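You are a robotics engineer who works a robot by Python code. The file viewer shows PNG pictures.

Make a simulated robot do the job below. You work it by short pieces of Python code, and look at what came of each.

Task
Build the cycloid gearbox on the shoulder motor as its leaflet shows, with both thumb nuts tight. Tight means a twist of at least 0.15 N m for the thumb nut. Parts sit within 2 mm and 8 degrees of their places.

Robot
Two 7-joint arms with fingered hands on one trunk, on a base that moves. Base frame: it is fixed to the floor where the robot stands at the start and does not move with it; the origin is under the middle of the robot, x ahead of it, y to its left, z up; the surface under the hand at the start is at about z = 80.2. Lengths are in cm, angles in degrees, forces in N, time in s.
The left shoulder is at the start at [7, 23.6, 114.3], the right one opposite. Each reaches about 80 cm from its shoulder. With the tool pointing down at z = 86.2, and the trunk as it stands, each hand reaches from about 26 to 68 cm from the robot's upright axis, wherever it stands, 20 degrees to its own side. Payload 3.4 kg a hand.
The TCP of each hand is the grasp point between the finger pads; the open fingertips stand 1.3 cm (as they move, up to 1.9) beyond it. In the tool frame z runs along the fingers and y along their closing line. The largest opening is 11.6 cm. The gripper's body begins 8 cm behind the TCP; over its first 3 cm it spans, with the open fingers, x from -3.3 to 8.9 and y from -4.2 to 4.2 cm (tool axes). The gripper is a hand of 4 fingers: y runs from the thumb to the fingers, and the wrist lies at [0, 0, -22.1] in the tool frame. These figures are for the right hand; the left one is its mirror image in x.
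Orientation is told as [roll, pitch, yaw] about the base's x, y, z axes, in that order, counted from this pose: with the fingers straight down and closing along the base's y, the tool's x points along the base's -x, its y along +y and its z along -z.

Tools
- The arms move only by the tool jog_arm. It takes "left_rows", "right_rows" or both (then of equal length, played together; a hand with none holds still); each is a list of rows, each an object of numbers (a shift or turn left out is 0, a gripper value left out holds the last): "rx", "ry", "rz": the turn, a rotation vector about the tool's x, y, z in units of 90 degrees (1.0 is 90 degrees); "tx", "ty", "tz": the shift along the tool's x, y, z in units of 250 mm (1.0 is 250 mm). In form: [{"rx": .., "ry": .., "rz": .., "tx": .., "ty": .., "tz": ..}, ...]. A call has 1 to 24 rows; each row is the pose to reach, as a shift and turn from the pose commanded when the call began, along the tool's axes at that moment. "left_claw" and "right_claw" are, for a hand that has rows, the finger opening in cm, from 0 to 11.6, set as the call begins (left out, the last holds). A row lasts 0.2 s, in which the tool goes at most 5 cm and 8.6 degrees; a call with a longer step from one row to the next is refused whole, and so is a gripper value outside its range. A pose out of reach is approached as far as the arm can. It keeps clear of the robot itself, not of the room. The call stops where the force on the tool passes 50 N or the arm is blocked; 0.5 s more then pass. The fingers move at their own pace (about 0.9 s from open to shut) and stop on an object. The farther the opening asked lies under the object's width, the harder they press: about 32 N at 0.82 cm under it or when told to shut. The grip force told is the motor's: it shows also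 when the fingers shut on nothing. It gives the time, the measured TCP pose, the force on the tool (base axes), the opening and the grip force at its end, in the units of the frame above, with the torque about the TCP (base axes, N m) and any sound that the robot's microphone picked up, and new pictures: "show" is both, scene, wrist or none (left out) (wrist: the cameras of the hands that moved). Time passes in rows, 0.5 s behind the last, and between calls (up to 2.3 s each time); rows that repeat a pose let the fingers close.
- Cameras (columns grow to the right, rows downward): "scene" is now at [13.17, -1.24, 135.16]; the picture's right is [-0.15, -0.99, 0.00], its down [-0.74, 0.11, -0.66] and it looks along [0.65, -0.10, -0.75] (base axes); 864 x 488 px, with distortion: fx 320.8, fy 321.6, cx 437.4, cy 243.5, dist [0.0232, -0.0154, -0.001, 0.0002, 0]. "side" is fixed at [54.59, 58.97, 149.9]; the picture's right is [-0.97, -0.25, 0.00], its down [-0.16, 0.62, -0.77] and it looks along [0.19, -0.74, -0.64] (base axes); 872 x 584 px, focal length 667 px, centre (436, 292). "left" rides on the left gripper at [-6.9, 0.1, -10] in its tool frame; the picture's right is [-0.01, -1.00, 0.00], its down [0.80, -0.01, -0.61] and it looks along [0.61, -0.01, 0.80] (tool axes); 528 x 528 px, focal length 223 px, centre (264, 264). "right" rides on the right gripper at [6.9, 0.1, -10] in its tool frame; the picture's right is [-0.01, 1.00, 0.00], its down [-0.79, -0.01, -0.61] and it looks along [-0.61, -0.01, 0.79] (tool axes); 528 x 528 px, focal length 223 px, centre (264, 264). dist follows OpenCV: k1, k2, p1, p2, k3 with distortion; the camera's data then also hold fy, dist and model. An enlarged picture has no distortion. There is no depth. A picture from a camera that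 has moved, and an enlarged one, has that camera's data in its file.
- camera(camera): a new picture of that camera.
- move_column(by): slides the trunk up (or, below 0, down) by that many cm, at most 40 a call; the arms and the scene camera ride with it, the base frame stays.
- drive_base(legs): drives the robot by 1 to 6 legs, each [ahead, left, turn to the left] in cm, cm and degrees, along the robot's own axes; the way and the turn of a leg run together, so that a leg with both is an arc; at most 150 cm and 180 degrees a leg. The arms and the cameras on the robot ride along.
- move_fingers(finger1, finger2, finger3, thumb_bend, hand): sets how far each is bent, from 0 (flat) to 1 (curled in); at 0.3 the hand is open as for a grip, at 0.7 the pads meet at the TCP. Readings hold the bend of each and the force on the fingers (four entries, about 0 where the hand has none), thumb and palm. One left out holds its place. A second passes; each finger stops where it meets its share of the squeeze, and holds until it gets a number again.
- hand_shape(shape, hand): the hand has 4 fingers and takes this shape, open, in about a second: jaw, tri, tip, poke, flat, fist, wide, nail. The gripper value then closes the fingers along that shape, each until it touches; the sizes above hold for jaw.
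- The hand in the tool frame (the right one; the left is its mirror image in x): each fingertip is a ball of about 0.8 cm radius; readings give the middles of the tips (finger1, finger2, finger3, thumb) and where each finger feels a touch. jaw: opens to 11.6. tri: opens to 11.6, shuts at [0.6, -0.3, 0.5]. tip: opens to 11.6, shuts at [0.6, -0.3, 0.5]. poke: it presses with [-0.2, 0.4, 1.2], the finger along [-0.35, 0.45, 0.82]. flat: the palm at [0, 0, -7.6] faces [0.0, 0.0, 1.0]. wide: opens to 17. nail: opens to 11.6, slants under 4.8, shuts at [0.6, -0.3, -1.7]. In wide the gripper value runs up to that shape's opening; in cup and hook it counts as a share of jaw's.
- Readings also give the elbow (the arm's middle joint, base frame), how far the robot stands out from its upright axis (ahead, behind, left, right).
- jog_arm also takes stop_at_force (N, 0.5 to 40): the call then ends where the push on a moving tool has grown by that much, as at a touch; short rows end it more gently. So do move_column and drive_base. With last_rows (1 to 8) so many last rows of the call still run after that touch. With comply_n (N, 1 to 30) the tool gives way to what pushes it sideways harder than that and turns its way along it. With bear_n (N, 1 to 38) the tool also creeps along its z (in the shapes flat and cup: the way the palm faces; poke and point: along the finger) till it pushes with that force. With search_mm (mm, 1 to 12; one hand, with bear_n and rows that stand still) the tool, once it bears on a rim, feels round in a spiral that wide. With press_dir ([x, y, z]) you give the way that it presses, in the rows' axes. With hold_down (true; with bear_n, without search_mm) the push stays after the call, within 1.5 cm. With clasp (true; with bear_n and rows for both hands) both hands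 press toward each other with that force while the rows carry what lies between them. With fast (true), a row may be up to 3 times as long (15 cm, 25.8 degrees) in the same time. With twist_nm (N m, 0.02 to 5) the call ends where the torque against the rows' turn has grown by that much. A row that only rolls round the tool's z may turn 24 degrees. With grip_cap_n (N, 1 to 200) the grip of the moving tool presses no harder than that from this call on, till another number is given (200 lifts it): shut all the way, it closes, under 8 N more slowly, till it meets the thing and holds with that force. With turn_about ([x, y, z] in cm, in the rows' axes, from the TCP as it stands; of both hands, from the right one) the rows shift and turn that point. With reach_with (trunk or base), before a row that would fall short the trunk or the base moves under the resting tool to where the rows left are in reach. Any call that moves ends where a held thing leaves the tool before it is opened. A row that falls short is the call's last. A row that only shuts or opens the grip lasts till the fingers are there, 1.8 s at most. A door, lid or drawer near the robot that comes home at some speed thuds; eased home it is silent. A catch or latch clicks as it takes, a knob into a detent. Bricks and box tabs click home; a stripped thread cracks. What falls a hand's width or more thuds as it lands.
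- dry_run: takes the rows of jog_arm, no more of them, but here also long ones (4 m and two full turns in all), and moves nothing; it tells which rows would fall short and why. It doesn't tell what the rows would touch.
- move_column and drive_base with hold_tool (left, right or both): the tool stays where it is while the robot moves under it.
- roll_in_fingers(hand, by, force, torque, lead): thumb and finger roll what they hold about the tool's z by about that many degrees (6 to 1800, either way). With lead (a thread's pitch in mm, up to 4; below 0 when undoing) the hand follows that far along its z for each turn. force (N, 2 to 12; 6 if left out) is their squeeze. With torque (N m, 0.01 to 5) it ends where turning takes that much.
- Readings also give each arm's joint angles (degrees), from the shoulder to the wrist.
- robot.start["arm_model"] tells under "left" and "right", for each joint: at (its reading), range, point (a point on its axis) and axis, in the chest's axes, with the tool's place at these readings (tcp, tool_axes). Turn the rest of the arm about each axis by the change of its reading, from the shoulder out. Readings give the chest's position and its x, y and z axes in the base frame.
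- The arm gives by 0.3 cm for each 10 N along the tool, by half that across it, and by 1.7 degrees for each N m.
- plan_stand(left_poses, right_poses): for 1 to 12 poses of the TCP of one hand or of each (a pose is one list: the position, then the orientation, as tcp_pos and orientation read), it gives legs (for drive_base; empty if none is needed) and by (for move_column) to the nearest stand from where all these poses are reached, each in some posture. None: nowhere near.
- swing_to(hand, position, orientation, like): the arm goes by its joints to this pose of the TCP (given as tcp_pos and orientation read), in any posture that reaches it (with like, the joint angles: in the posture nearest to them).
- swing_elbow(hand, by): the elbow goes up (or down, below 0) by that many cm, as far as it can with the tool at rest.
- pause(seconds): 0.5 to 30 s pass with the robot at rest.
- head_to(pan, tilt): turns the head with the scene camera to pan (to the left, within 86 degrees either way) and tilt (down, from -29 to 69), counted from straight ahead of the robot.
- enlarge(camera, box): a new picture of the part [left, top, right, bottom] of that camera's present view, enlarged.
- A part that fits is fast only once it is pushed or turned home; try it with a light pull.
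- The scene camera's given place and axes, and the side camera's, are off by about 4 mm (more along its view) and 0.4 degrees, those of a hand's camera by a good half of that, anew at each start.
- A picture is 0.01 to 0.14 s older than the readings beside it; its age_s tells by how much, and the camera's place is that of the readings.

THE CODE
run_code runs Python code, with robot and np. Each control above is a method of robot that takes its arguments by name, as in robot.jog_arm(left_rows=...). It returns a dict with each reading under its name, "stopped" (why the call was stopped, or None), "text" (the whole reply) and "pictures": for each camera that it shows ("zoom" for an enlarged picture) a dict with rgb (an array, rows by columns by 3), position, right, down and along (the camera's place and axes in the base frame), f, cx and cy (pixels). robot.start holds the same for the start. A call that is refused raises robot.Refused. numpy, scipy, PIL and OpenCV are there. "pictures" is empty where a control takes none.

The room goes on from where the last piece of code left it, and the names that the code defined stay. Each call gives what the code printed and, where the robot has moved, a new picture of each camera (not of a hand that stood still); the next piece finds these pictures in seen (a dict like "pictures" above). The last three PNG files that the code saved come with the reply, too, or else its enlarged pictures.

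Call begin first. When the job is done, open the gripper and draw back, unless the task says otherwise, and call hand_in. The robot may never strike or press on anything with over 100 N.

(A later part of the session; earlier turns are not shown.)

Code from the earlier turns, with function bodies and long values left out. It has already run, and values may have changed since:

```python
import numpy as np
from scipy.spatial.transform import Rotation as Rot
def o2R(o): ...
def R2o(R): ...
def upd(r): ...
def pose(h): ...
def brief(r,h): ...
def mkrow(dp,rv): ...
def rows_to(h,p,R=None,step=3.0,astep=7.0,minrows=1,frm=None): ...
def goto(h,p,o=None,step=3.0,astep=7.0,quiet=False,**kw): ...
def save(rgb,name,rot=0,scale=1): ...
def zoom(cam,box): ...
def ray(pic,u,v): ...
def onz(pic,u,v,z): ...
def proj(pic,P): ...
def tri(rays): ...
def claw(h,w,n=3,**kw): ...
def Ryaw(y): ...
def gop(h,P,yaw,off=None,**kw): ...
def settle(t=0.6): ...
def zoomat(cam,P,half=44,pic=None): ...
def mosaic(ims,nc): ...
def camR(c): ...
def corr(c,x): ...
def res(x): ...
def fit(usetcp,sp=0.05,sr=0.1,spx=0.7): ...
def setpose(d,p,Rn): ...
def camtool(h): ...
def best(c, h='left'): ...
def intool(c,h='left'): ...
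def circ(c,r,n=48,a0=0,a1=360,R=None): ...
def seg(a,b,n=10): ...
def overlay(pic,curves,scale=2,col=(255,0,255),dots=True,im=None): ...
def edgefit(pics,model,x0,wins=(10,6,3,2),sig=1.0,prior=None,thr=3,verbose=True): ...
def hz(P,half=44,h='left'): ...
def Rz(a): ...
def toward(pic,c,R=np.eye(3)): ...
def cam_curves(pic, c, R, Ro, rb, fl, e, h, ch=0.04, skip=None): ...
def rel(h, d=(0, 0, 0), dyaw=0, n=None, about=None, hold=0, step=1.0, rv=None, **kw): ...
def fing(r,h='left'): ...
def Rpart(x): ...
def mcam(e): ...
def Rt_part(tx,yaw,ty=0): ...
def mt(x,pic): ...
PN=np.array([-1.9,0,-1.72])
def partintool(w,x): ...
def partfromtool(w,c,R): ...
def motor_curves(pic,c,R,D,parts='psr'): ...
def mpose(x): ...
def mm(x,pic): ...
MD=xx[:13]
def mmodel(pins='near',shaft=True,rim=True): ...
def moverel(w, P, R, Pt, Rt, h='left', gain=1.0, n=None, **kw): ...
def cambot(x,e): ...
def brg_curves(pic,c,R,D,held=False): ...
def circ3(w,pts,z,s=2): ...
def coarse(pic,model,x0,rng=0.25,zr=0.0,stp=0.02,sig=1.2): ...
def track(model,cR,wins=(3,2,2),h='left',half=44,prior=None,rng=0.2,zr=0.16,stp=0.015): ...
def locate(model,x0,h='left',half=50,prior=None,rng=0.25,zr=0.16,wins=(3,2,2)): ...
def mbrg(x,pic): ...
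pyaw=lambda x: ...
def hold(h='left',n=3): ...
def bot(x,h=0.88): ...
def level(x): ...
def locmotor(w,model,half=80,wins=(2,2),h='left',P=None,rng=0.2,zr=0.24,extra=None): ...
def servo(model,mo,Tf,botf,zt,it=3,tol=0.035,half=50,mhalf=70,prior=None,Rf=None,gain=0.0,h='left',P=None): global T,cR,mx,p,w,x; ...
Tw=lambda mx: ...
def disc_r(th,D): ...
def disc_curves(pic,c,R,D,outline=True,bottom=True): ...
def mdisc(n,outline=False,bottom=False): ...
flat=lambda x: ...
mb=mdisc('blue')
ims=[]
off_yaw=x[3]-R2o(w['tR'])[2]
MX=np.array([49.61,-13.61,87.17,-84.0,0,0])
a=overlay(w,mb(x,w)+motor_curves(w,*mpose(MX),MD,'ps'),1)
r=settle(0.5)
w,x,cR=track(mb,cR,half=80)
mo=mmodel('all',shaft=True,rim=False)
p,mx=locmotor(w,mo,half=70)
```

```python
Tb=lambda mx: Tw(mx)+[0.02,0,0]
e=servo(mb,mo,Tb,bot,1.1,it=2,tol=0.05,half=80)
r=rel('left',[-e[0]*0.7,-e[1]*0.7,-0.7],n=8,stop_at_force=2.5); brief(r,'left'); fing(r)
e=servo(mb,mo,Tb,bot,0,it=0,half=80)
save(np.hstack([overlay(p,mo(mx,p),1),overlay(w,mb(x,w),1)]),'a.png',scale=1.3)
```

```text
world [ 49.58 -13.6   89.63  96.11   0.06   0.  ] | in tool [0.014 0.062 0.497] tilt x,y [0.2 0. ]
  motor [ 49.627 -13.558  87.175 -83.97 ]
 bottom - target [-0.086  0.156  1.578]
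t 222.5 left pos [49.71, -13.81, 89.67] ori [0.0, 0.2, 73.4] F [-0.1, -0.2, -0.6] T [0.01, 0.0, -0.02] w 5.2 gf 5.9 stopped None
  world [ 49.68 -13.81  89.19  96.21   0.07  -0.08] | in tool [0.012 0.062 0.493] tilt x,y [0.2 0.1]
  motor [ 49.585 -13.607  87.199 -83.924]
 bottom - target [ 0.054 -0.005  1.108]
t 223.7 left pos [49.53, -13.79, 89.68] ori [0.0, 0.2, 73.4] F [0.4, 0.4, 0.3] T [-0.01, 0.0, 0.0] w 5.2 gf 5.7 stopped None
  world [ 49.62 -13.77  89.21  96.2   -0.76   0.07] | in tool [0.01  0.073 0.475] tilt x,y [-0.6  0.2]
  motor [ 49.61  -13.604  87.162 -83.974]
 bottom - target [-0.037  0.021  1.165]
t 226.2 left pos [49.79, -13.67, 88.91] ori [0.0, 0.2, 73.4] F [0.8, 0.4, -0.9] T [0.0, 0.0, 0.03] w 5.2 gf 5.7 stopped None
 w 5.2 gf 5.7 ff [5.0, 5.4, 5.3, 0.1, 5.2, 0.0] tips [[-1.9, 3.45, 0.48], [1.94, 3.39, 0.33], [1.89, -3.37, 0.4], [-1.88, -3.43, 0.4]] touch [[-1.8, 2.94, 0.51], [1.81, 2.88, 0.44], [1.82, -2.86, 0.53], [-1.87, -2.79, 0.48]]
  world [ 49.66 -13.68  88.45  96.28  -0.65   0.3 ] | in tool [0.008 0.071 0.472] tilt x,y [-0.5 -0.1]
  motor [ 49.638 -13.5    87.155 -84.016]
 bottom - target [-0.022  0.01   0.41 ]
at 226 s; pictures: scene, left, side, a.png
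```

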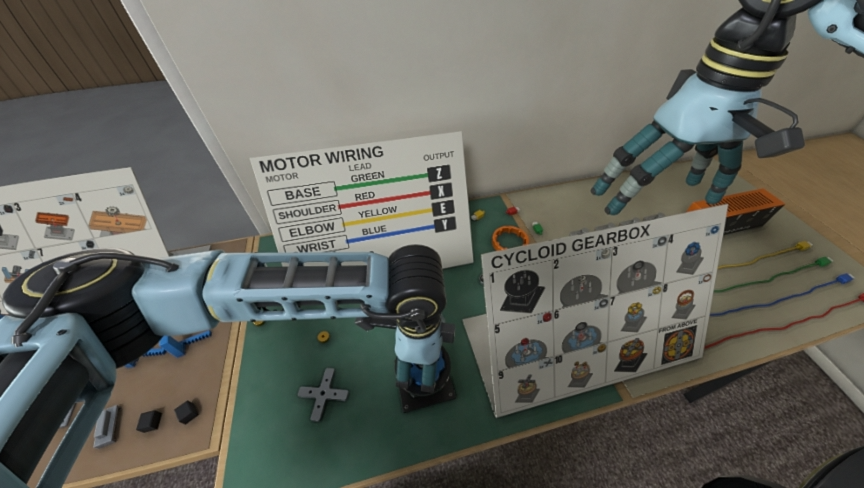

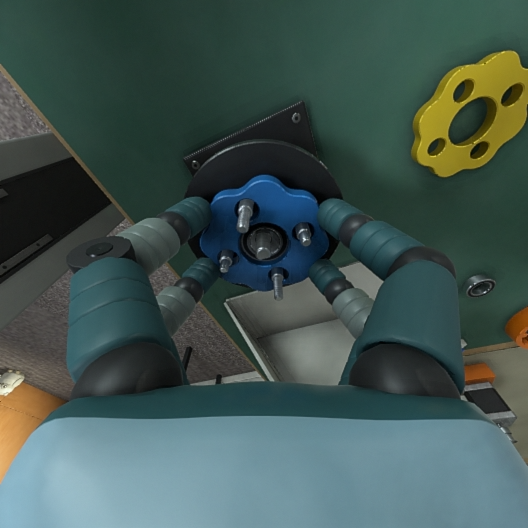

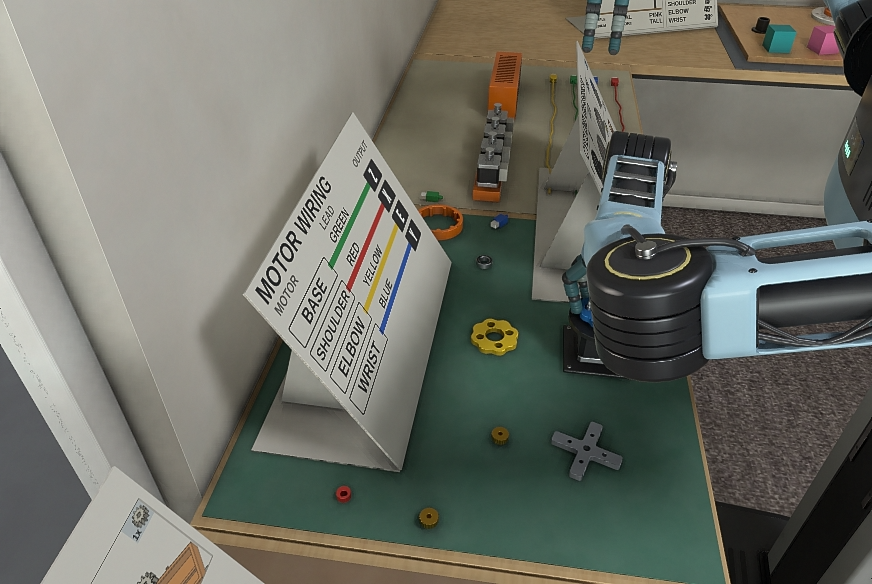

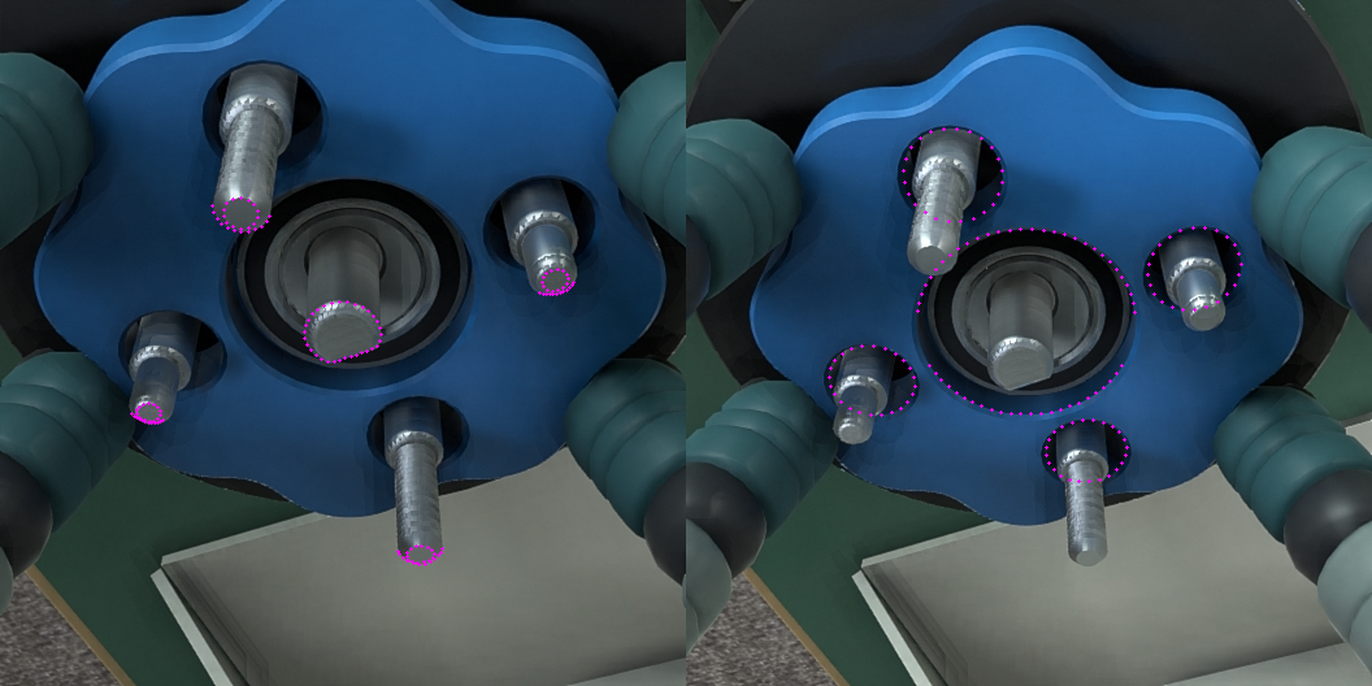

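```python
r=rel('left',[0.01,0,-0.6],n=8,stop_at_force=3); brief(r,'left'); fing(r)
e=servo(mb,mo,Tb,bot,0,it=0,half=80)
if e[2]<0.25:
    r=claw('left',7.0,n=4)
    r=rel('left',[0,0,4.5],step=1.0,stop_at_force=6); brief(r,'left'); r=settle()
    w,x,cR=locate(mdisc('blue',True),np.r_[Tw(MX)+[0,0,0.88],96,0,0],zr=0.24,half=70)
    p,mx=locmotor(w,mo,half=60); print('bottom - target',(bot(x)-Tw(mx)).round(3))
save(np.hstack([overlay(p,mo(mx,p),1),overlay(w,mb(x,w),1)]),'a.png',scale=1.3)
```

```text
t 228.5 left pos [49.63, -13.74, 88.55] ori [0.0, 0.2, 73.4] F [0.3, -0.4, -0.4] T [-0.02, -0.02, 0.01] w 5.21 gf 6.1 stopped stopped in row 8 (left hand): the force on the tool changed by as much as was asked; the commanded pose now lies on the row's line, as far along as the tool got
 w 5.21 gf 6.1 ff [5.2, 5.3, 5.3, 0.0, 5.3, 0.1] tips [[-1.9, 3.45, 0.48], [1.94, 3.39, 0.33], [1.89, -3.37, 0.4], [-1.88, -3.43, 0.4]] touch [[-1.83, 2.87, 0.56], [1.79, 2.91, 0.53], [1.77, -2.87, 0.48], [-1.74, -2.8, 0.53]]
  world [ 49.65 -13.9   87.92  96.38  -1.18   0.19] | in tool [0.126 0.064 0.687] tilt x,y [-1.1  0.2]
  motor [ 49.645 -13.552  87.288 -84.04 ]
 bottom - target [-0.036 -0.166 -0.246]
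t 232.3 left pos [49.67, -13.76, 93.09] ori [0.0, 0.2, 73.4] F [1.0, -0.1, 0.4] T [0.0, -0.02, -0.04] w 6.99 gf 0.1 stopped None
  world [ 49.59 -13.78  88.05  96.23  -0.47   0.18] | in tool [-0.017  0.038  5.026]
  motor [ 49.556 -13.553  87.215 -83.995]
bottom - target [ 0.01  -0.037 -0.046]
at 233 s; pictures: scene, left, side, a.png
```

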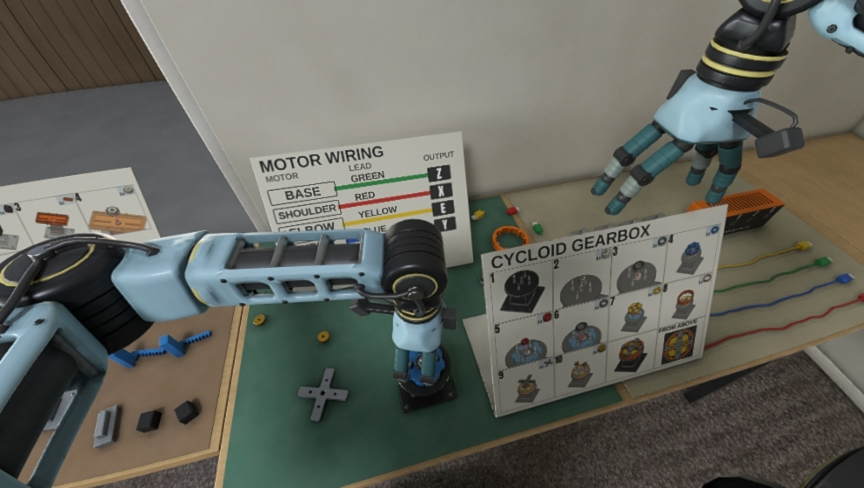

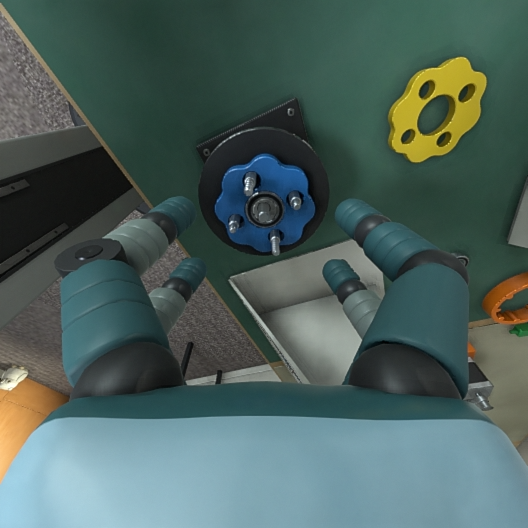

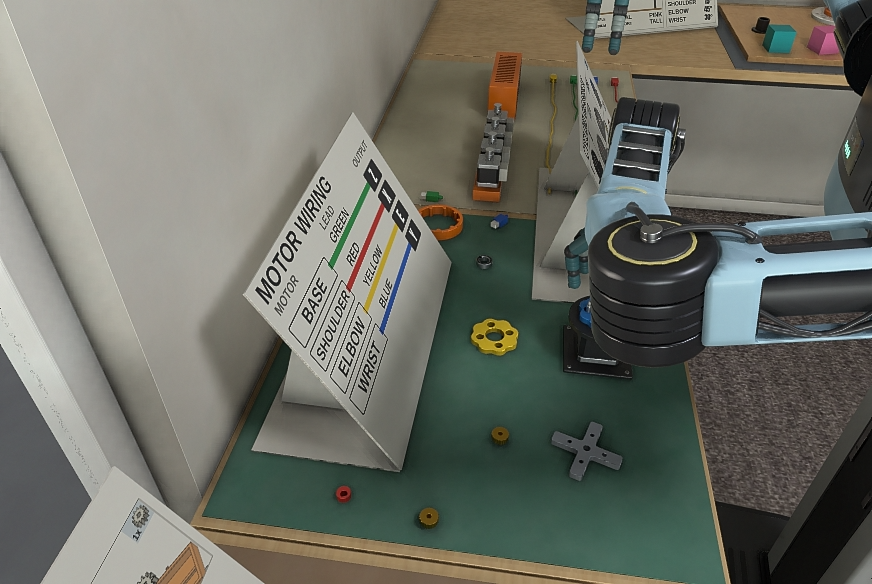

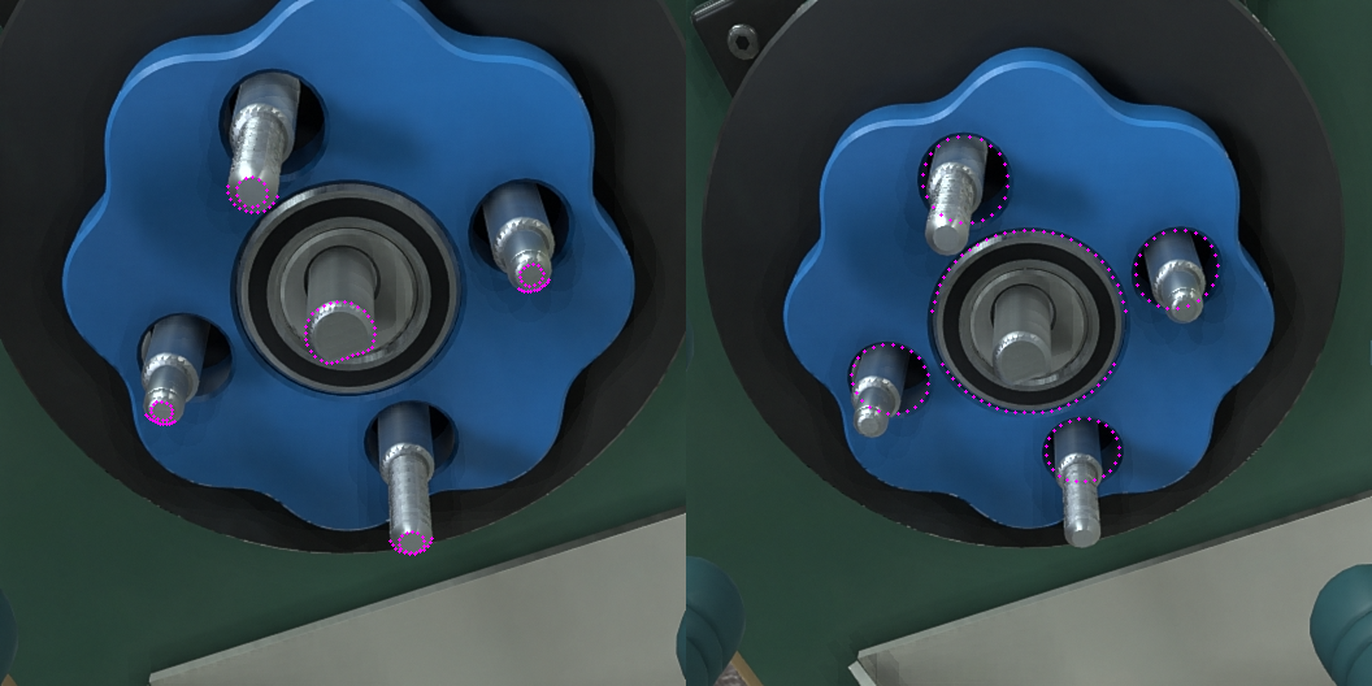

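```python
r=rel('left',[0,0,4],step=1.5); r=settle(0.5)
r=upd(robot.hand_shape(shape='nail',hand='left')); r=claw('left',2.7,n=6)
r=gop('left',[66,10,112],120,astep=8); r=settle(); print(r['left_joint angles'])
tp,tR=pose('left')
sc=zoomat('scene',tp+[0,0,11],135)
g=[]
for z in (0,-5,-10,-15,-20): g.append(tp+seg([-10,0,z],[10,0,z],11)@tR.T)
im=overlay(sc,g,scale=2); im.save('a.png')
wr=hz([76.9,18.1,81],44); save(wr['rgb'],'b.png',scale=1.5)
```

```text
t 241.2 left pos [67.02, 8.21, 112.53] ori [0.2, -0.2, 119.9] F [0.1, 0.3, -0.5] T [0.01, 0.0, 0.04] w 2.69 gf 0.0 stopped None
[99.9, 39.6, -80.5, 83.4, -84.0, 106.7, 75.3]
at 242 s; pictures: scene, left, side, a.png, b.png
```

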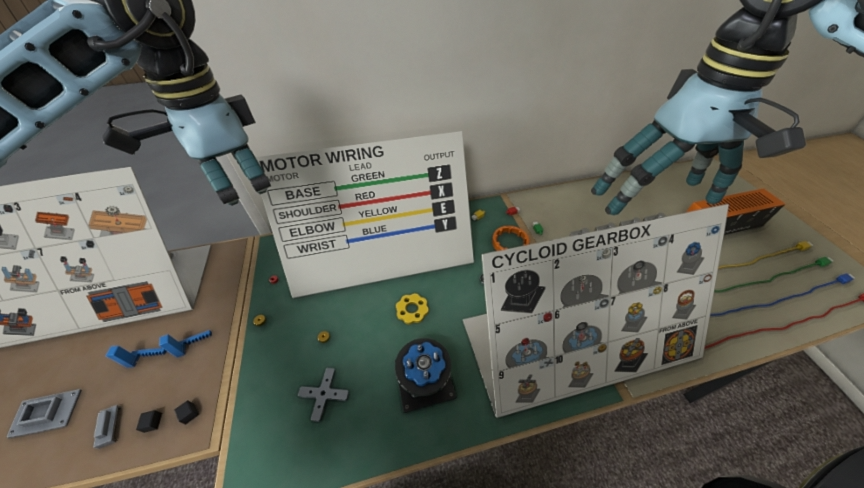

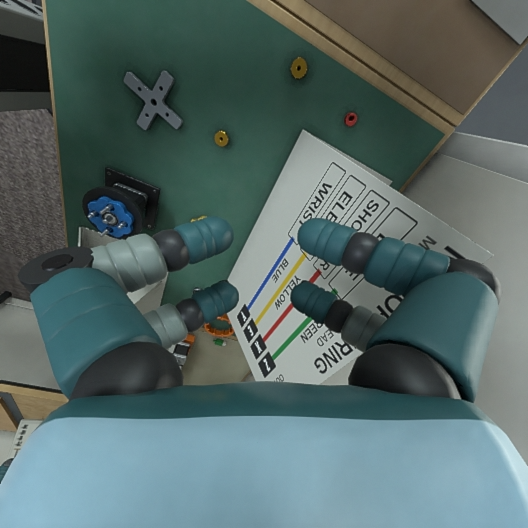

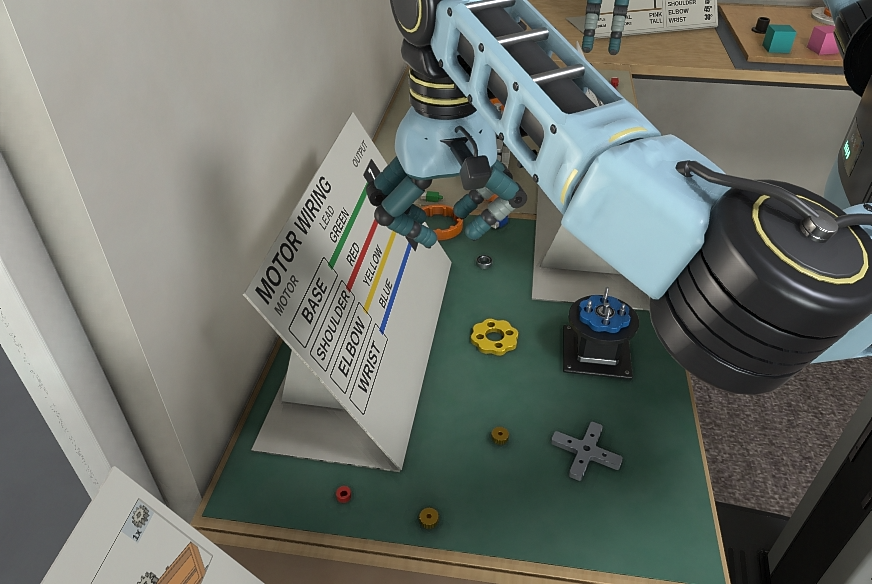

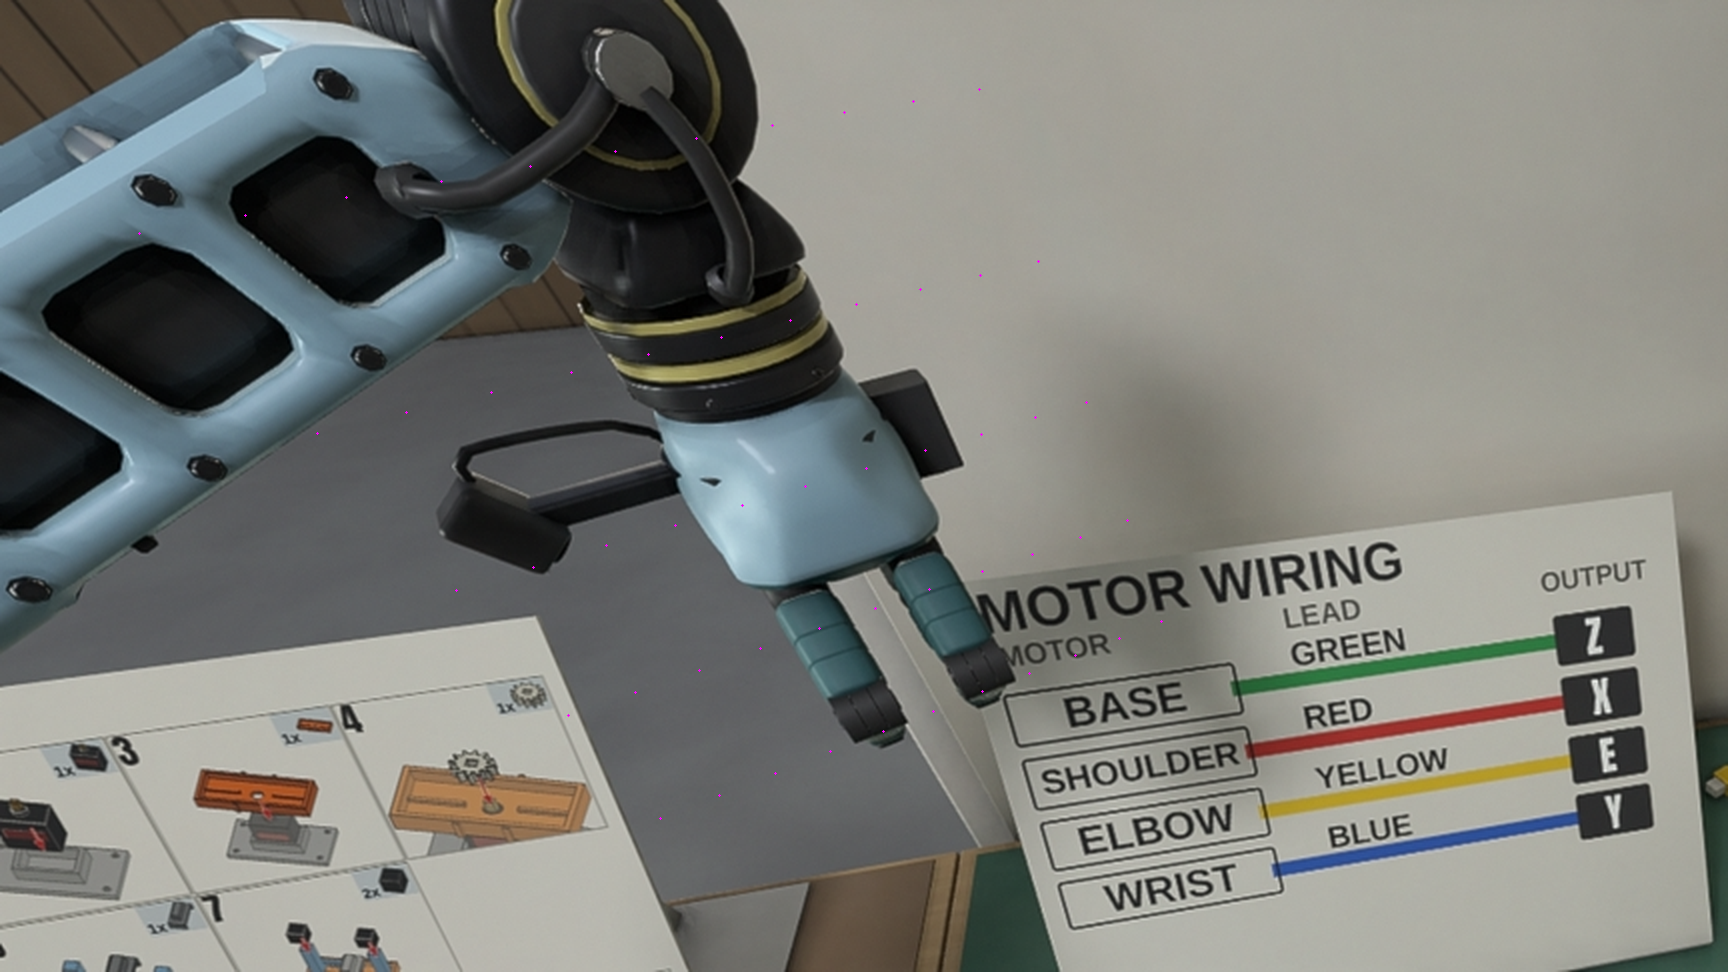

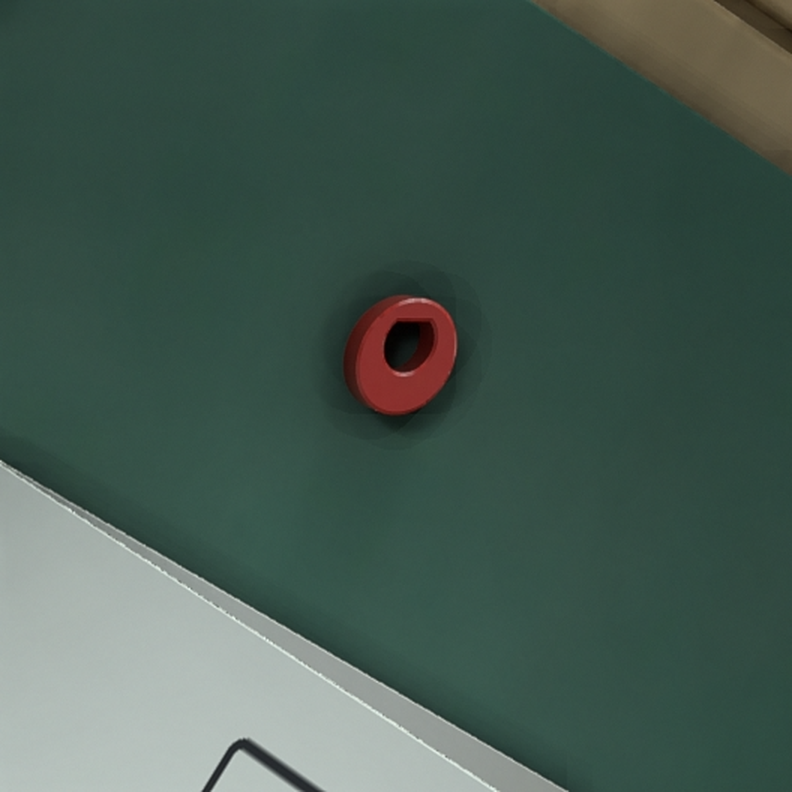

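```python
c0=onz(wr,407/1.5,356/1.5,81.08); fa=onz(wr,397/1.5,321/1.5,81.05); fb=onz(wr,432/1.5,321/1.5,81.05); print(c0,np.degrees(np.arctan2(*(fa-fb)[1::-1]))-90)
lf=hz([70,10,81],264); 
print('sign corner',onz(lf,303,130,80.4),'base edge',onz(wr,567/1.5,791/1.5,80.5),onz(wr,100/1.5,520/1.5,80.5),'top',tri([ray(lf,493,256),ray(seen['side'],244,293)]))
def handcloud(w=2.7,shape='nail',h='left'):
    P=[]
    for sx in (-1.9,1.9):
        for sy in (-1,1):
            if shape=='nail': t=np.array([sx,sy*(w/2+0.8),-1.75]); k=t+[0,sy*5.0,-2.2]
            else: t=np.array([sx,sy*(w/2+0.8),0.5]); k=np.array([sx,sy*(4.6+0.22*w),-4.0])
            for q in seg(t,k,6): P.append([*q,0.9])
            for q in seg(k,[sx,sy*3.2,-8],5): P.append([*q,1.25])
    for x_ in np.linspace(-2.8,2.8,4):
        for y_ in np.linspace(-3.8,3.8,5):
            for z_ in (-8,-10,-12): P.append([x_,y_,z_,0.6])
    for y_ in (-1.3,1.3):
        for z_ in (-9.2,-12.5): P.append([5.0,y_,z_,0.5])
    P+=[[0,0,-14,3.4],[0,0,-17,3.4],[0,0,-22.1,5.8],[-7.7,0,-10.8,2.2],[-5,0,-11.5,1.5]]
    P=np.array(P)
    if h=='right': P[:,0]*=-1
    return P
def Rtilt(yaw,tilt): return Ryaw(yaw)@Rot.from_euler('y',tilt,degrees=True).as_matrix()
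e0=np.array([71.13,12.92,0]); ed=np.array([15.17,1.34,0]); ed/=np.linalg.norm(ed); en=np.array([-ed[1],ed[0],0])
HC=handcloud(2.7)
for yaw in (75,82,87,95):
    for tilt in (0,15,20,25,30,35):
        R=Rtilt(yaw,tilt); W=(HC[:,:3]-PN)@R.T+np.r_[c0[:2],81.15]
        cl=(W-e0)@en-HC[:,3]; print(yaw,tilt,'toolz',R[:,2].round(2),'clear',cl.min().round(2),HC[cl.argmin()].round(1))
```

```text
[76.75027023 18.02151123 81.08      ] -239.39877182318253
sign corner [71.235354   13.03546228 80.4       ] base edge [84.83509897 14.32181944 80.5       ] [73.8951382  13.32683642 80.5       ] top (array([ 86.1614431 ,  14.45012096, 106.79721428]), [0.035496421253641615, 0.0354964212536502])
75 0 toolz [ 0.  0. -1.] clear -3.0 [  0.    0.  -22.1   5.8]
75 15 toolz [-0.07 -0.25 -0.97] clear -2.02 [ 1.9 -7.2 -4.   1.2]
75 20 toolz [-0.09 -0.33 -0.94] clear -1.75 [ 1.9 -7.2 -4.   1.2]
75 25 toolz [-0.11 -0.41 -0.91] clear -1.46 [ 1.9 -7.2 -4.   1.2]
75 30 toolz [-0.13 -0.48 -0.87] clear -1.16 [ 1.9 -7.2 -4.   1.2]
75 35 toolz [-0.15 -0.55 -0.82] clear -0.84 [ 1.9 -7.2 -4.   1.2]
82 0 toolz [ 0.  0. -1.] clear -3.06 [  0.    0.  -22.1   5.8]
82 15 toolz [-0.04 -0.26 -0.97] clear -1.29 [ 1.9 -7.2 -4.   1.2]
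82 20 toolz [-0.05 -0.34 -0.94] clear -1.01 [ 1.9 -7.2 -4.   1.2]
82 25 toolz [-0.06 -0.42 -0.91] clear -0.71 [ 1.9 -7.2 -4.   1.2]
82 30 toolz [-0.07 -0.5  -0.87] clear -0.4 [ 1.9 -7.2 -4.   1.2]
82 35 toolz [-0.08 -0.57 -0.82] clear -0.06 [ 1.9 -7.2 -4.   1.2]
87 0 toolz [ 0.  0. -1.] clear -3.09 [  0.    0.  -22.1   5.8]
87 15 toolz [-0.01 -0.26 -0.97] clear -0.78 [ 5.  -1.3 -9.2  0.5]
87 20 toolz [-0.02 -0.34 -0.94] clear -0.44 [ 1.9 -7.2 -4.   1.2]
87 25 toolz [-0.02 -0.42 -0.91] clear -0.14 [ 1.9 -7.2 -4.   1.2]
87 30 toolz [-0.03 -0.5  -0.87] clear 0.14 [ 1.9 -2.2 -1.8  0.9]
87 35 toolz [-0.03 -0.57 -0.82] clear 0.32 [ 1.9 -2.2 -1.8  0.9]
95 0 toolz [ 0.  0. -1.] clear -3.11 [  0.    0.  -22.1   5.8]
95 15 toolz [ 0.02 -0.26 -0.97] clear -0.64 [ 5.  -1.3 -9.2  0.5]
95 20 toolz [ 0.03 -0.34 -0.94] clear 0.12 [ 1.9 -2.2 -1.8  0.9]
95 25 toolz [ 0.04 -0.42 -0.91] clear 0.25 [ 1.9 -2.2 -1.8  0.9]
95 30 toolz [ 0.04 -0.5  -0.87] clear 0.41 [ 1.9 -2.2 -1.8  0.9]
95 35 toolz [ 0.05 -0.57 -0.82] clear 0.59 [ 1.9 -2.2 -1.8  0.9]
at 242 s; pictures: 421_zoom.png
```

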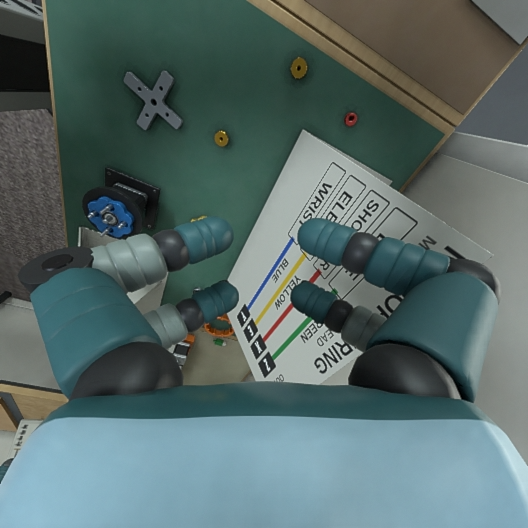

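```python
RC=np.array([76.78,18.05,81.08,120.6,0,0])
r=gop('left',[58,20,104],95,off=PN); r=settle()
r=upd(robot.drive_base(legs=[[7,-2,0]])); print(r['stopped'],r['robot x, y, heading'])
r=upd(robot.move_column(by=-3)); brief(r,'right'); r=settle()
Rg=Rtilt(95,25)
print(robot.dry_run(left_rows=rows_to('left',RC[:3]-Rg@PN,Rg,step=5))['text'])
```

```text
t 243.6 left pos [58.2, 18.45, 102.38] ori [0.1, -0.2, 95.0] F [0.1, 0.5, 1.1] T [0.0, 0.01, 0.0] w 2.69 gf 0.0 stopped None
None [22.33, -14.14, -0.1]
t 247.1 right pos [63.1, -47.05, 112.72] ori [0.0, 0.1, 0.2] F [0.2, -0.4, 0.1] T [0.02, -0.01, -0.02] w 11.61 gf 0.1 stopped None
every row is in reach
left fingertips at the last pose, as now bent (base frame): [[74.6, 17.8, 81.0], [75.0, 14.4, 82.6], [79.3, 14.8, 82.6], [78.9, 18.2, 81.0]]
at 248 s; pictures: scene, right, left, side
```

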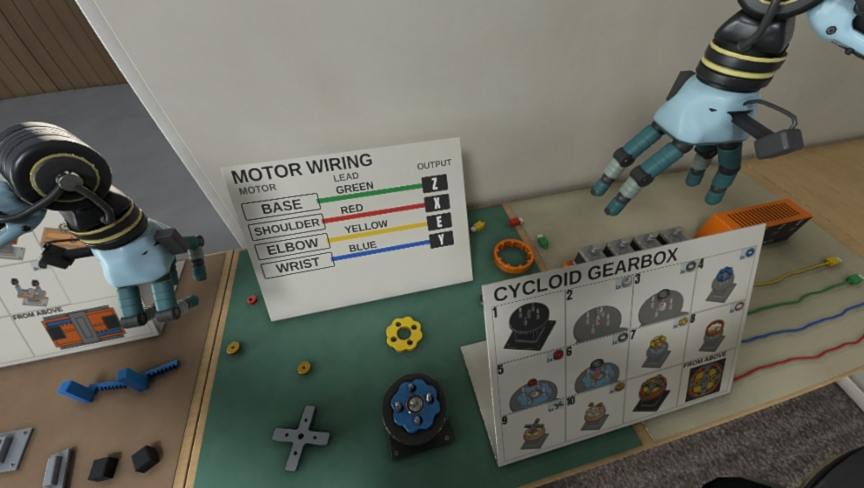

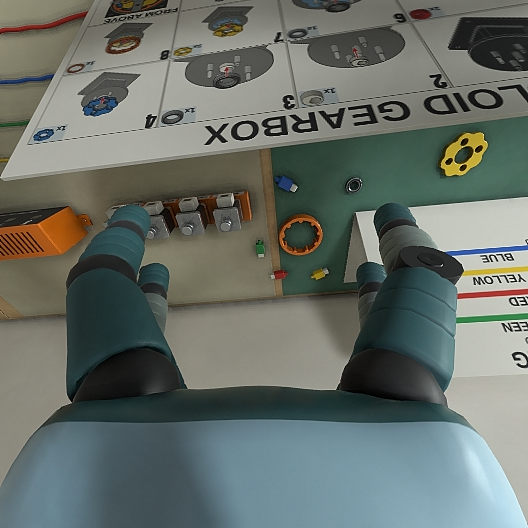

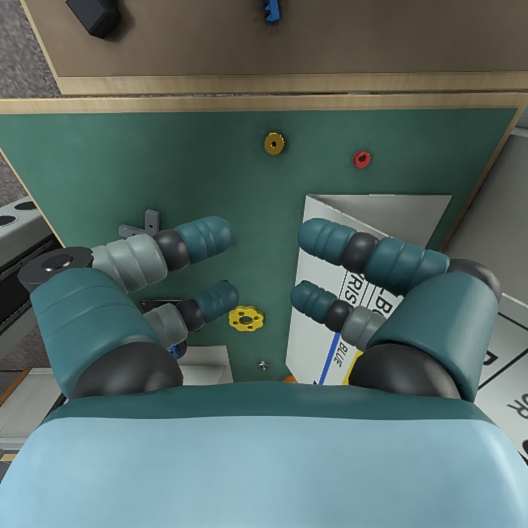

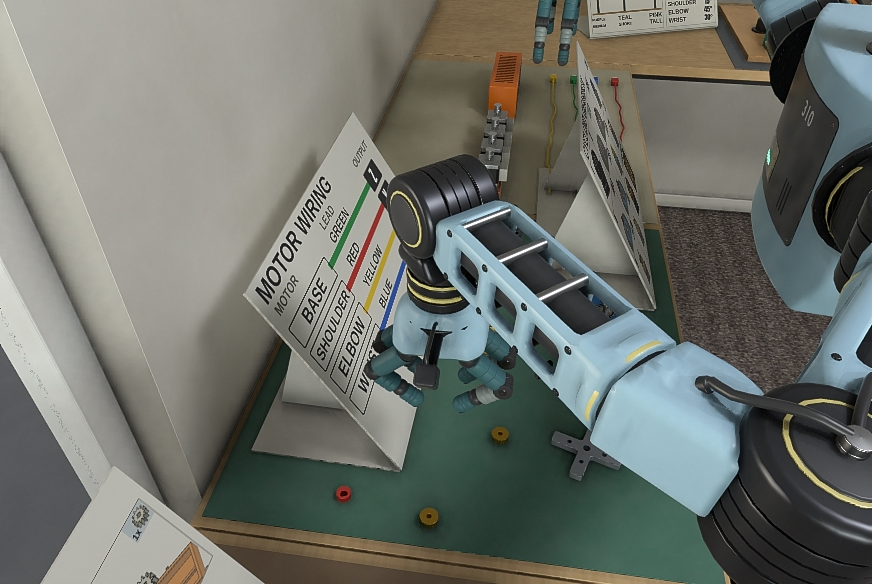

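```python
r=gop('left',[66,19,88],Rg,off=PN,step=2); r=settle()
r=gop('left',[76.8,19.3,84.2],Rg,off=PN,step=1.2,stop_at_force=4); r=settle(); print(r['left_joint angles'],r['left_elbow'])
mred=mcam(-0.2)
w,x,cR=locate(mred,RC,half=44,prior=flat,rng=0.4,zr=0.24)
overlay(w,mred(x,w)).save('a.png')
```

```text
t 250.6 left pos [66.19, 16.38, 87.23] ori [0.0, 24.9, 95.2] F [-0.1, 0.6, 0.3] T [0.0, -0.02, 0.02] w 2.69 gf 0.0 stopped None
t 256.3 left pos [76.86, 16.85, 83.4] ori [0.3, 25.0, 95.2] F [-0.1, -0.3, -0.5] T [-0.01, -0.03, 0.0] w 2.69 gf 0.0 stopped None
[68.6, 52.1, -83.8, 63.9, -71.4, 69.0, 8.8] [46.86, 29.59, 112.21]
  world [ 76.58  18.25  81.16 119.84  -0.25   0.02] | in tool [-2.225  0.203  1.436]
at 257 s; pictures: scene, left, side, a.png
```

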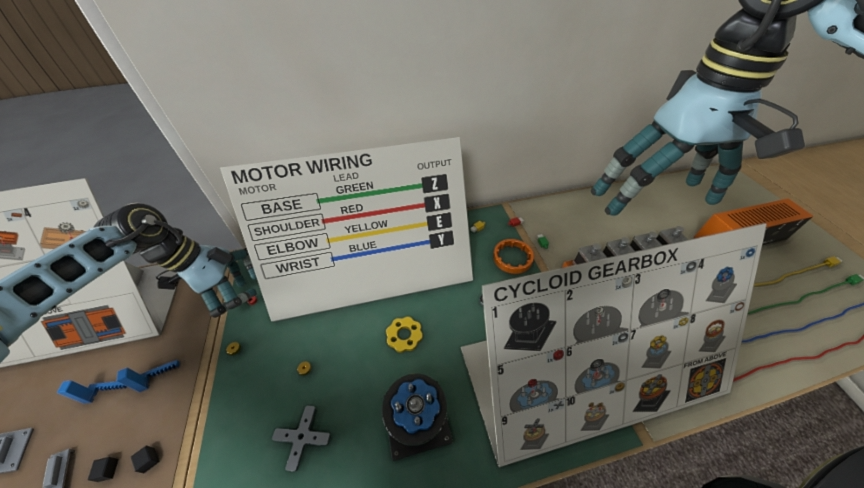

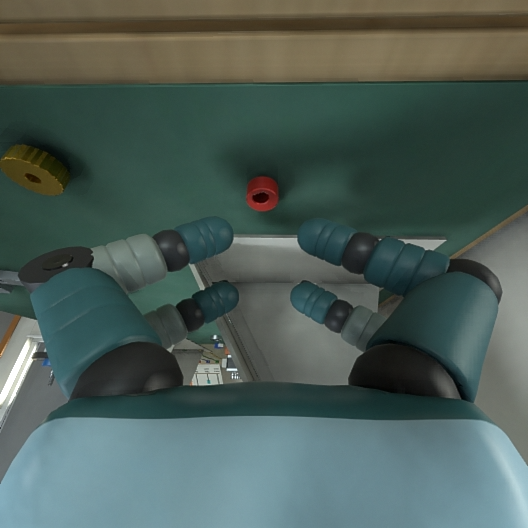

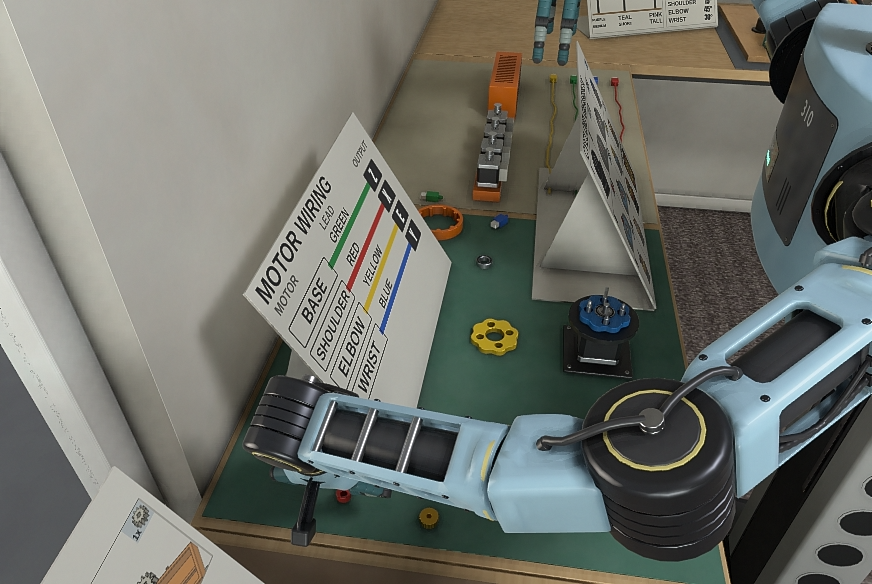

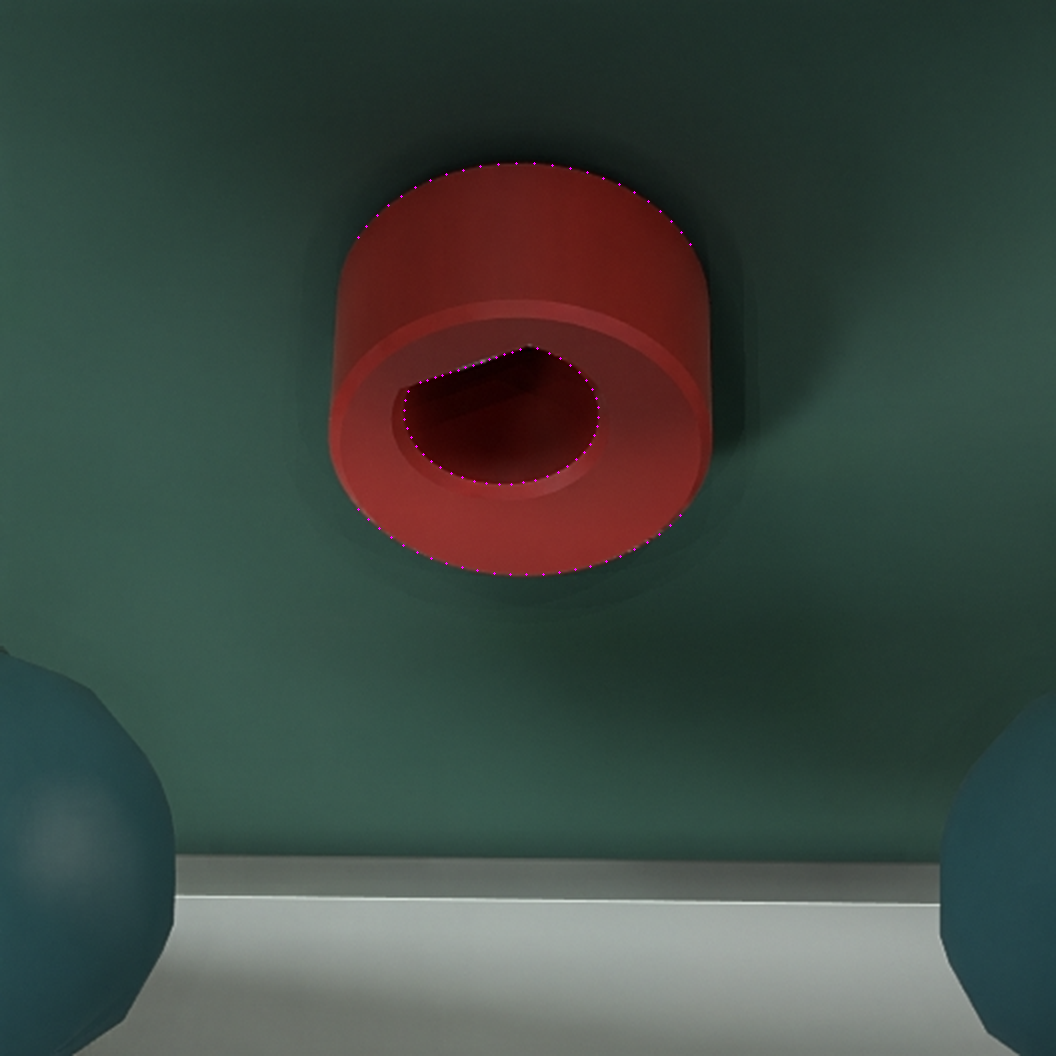

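```python
PN2=np.array([-1.9,0.05,-1.76])
d=w['tR']@(cR[0]-PN2); r=rel('left',d+[0,0,0.6],n=6,stop_at_force=3); brief(r,'left'); r=settle()
w,x,cR=locate(mred,x,half=44,prior=flat)
d=w['tR']@(cR[0]-PN2); print(d)
r=rel('left',[d[0],d[1],0],n=2)
r=rel('left',[0,0,-1.0],n=10,stop_at_force=1.5); brief(r,'left'); fing(r)
pdn=[float(a) for a in Rg.T@[0,0,-1]]
r=rel('left',n=5,bear_n=3,press_dir=pdn); brief(r,'left'); fing(r)
w,x,cR=locate(mred,x,half=44,prior=flat); print(w['tR']@(cR[0]-PN2))
overlay(w,mred(x,w)).save('a.png')
```

```text
t 258.6 left pos [76.93, 15.85, 81.0] ori [0.3, 25.0, 95.2] F [-0.4, 0.7, 0.4] T [-0.02, -0.01, 0.01] w 2.69 gf 0.0 stopped None
  world [ 76.64  18.23  81.18 119.68  -0.15   0.09] | in tool [-2.043  0.153 -1.197]
[-0.09532986 -0.11726822 -0.57024027]
t 262.1 left pos [76.85, 15.66, 80.51] ori [0.3, 25.0, 95.2] F [0.3, -0.3, 0.0] T [-0.04, 0.02, 0.02] w 2.63 gf 0.0 stopped stopped in row 8 (left hand): the force on the tool changed by as much as was asked; the commanded pose now lies on the row's line, as far along as the tool got
 w 2.63 gf 0.0 ff [0.0, 0.1, 0.0, 0.0, 0.0, 0.0] tips [[-1.85, 2.16, -1.65], [1.89, 2.1, -1.58], [1.9, -2.24, -1.67], [-1.91, -2.08, -1.62]] touch None
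t 263.3 left pos [76.84, 15.66, 80.47] ori [0.0, 24.9, 95.1] F [-1.2, 0.0, 3.3] T [0.08, 0.01, 0.01] w 2.68 gf 0.0 stopped None
 w 2.68 gf 0.0 ff [2.1, 0.0, 0.0, 0.0, 1.0, 0.1] tips [[-1.85, 2.16, -1.65], [1.89, 2.1, -1.58], [1.9, -2.24, -1.67], [-1.91, -2.09, -1.84]] touch [[-2.3, 1.96, -0.79], None, None, [-2.33, -2.02, -0.81]]
  world [ 76.57  18.25  81.11 119.88  -0.08   0.03] | in tool [-2.056  0.157 -1.719]
[-0.11707111  0.11457    -0.10317996]
at 263 s; pictures: scene, left, side, a.png
```

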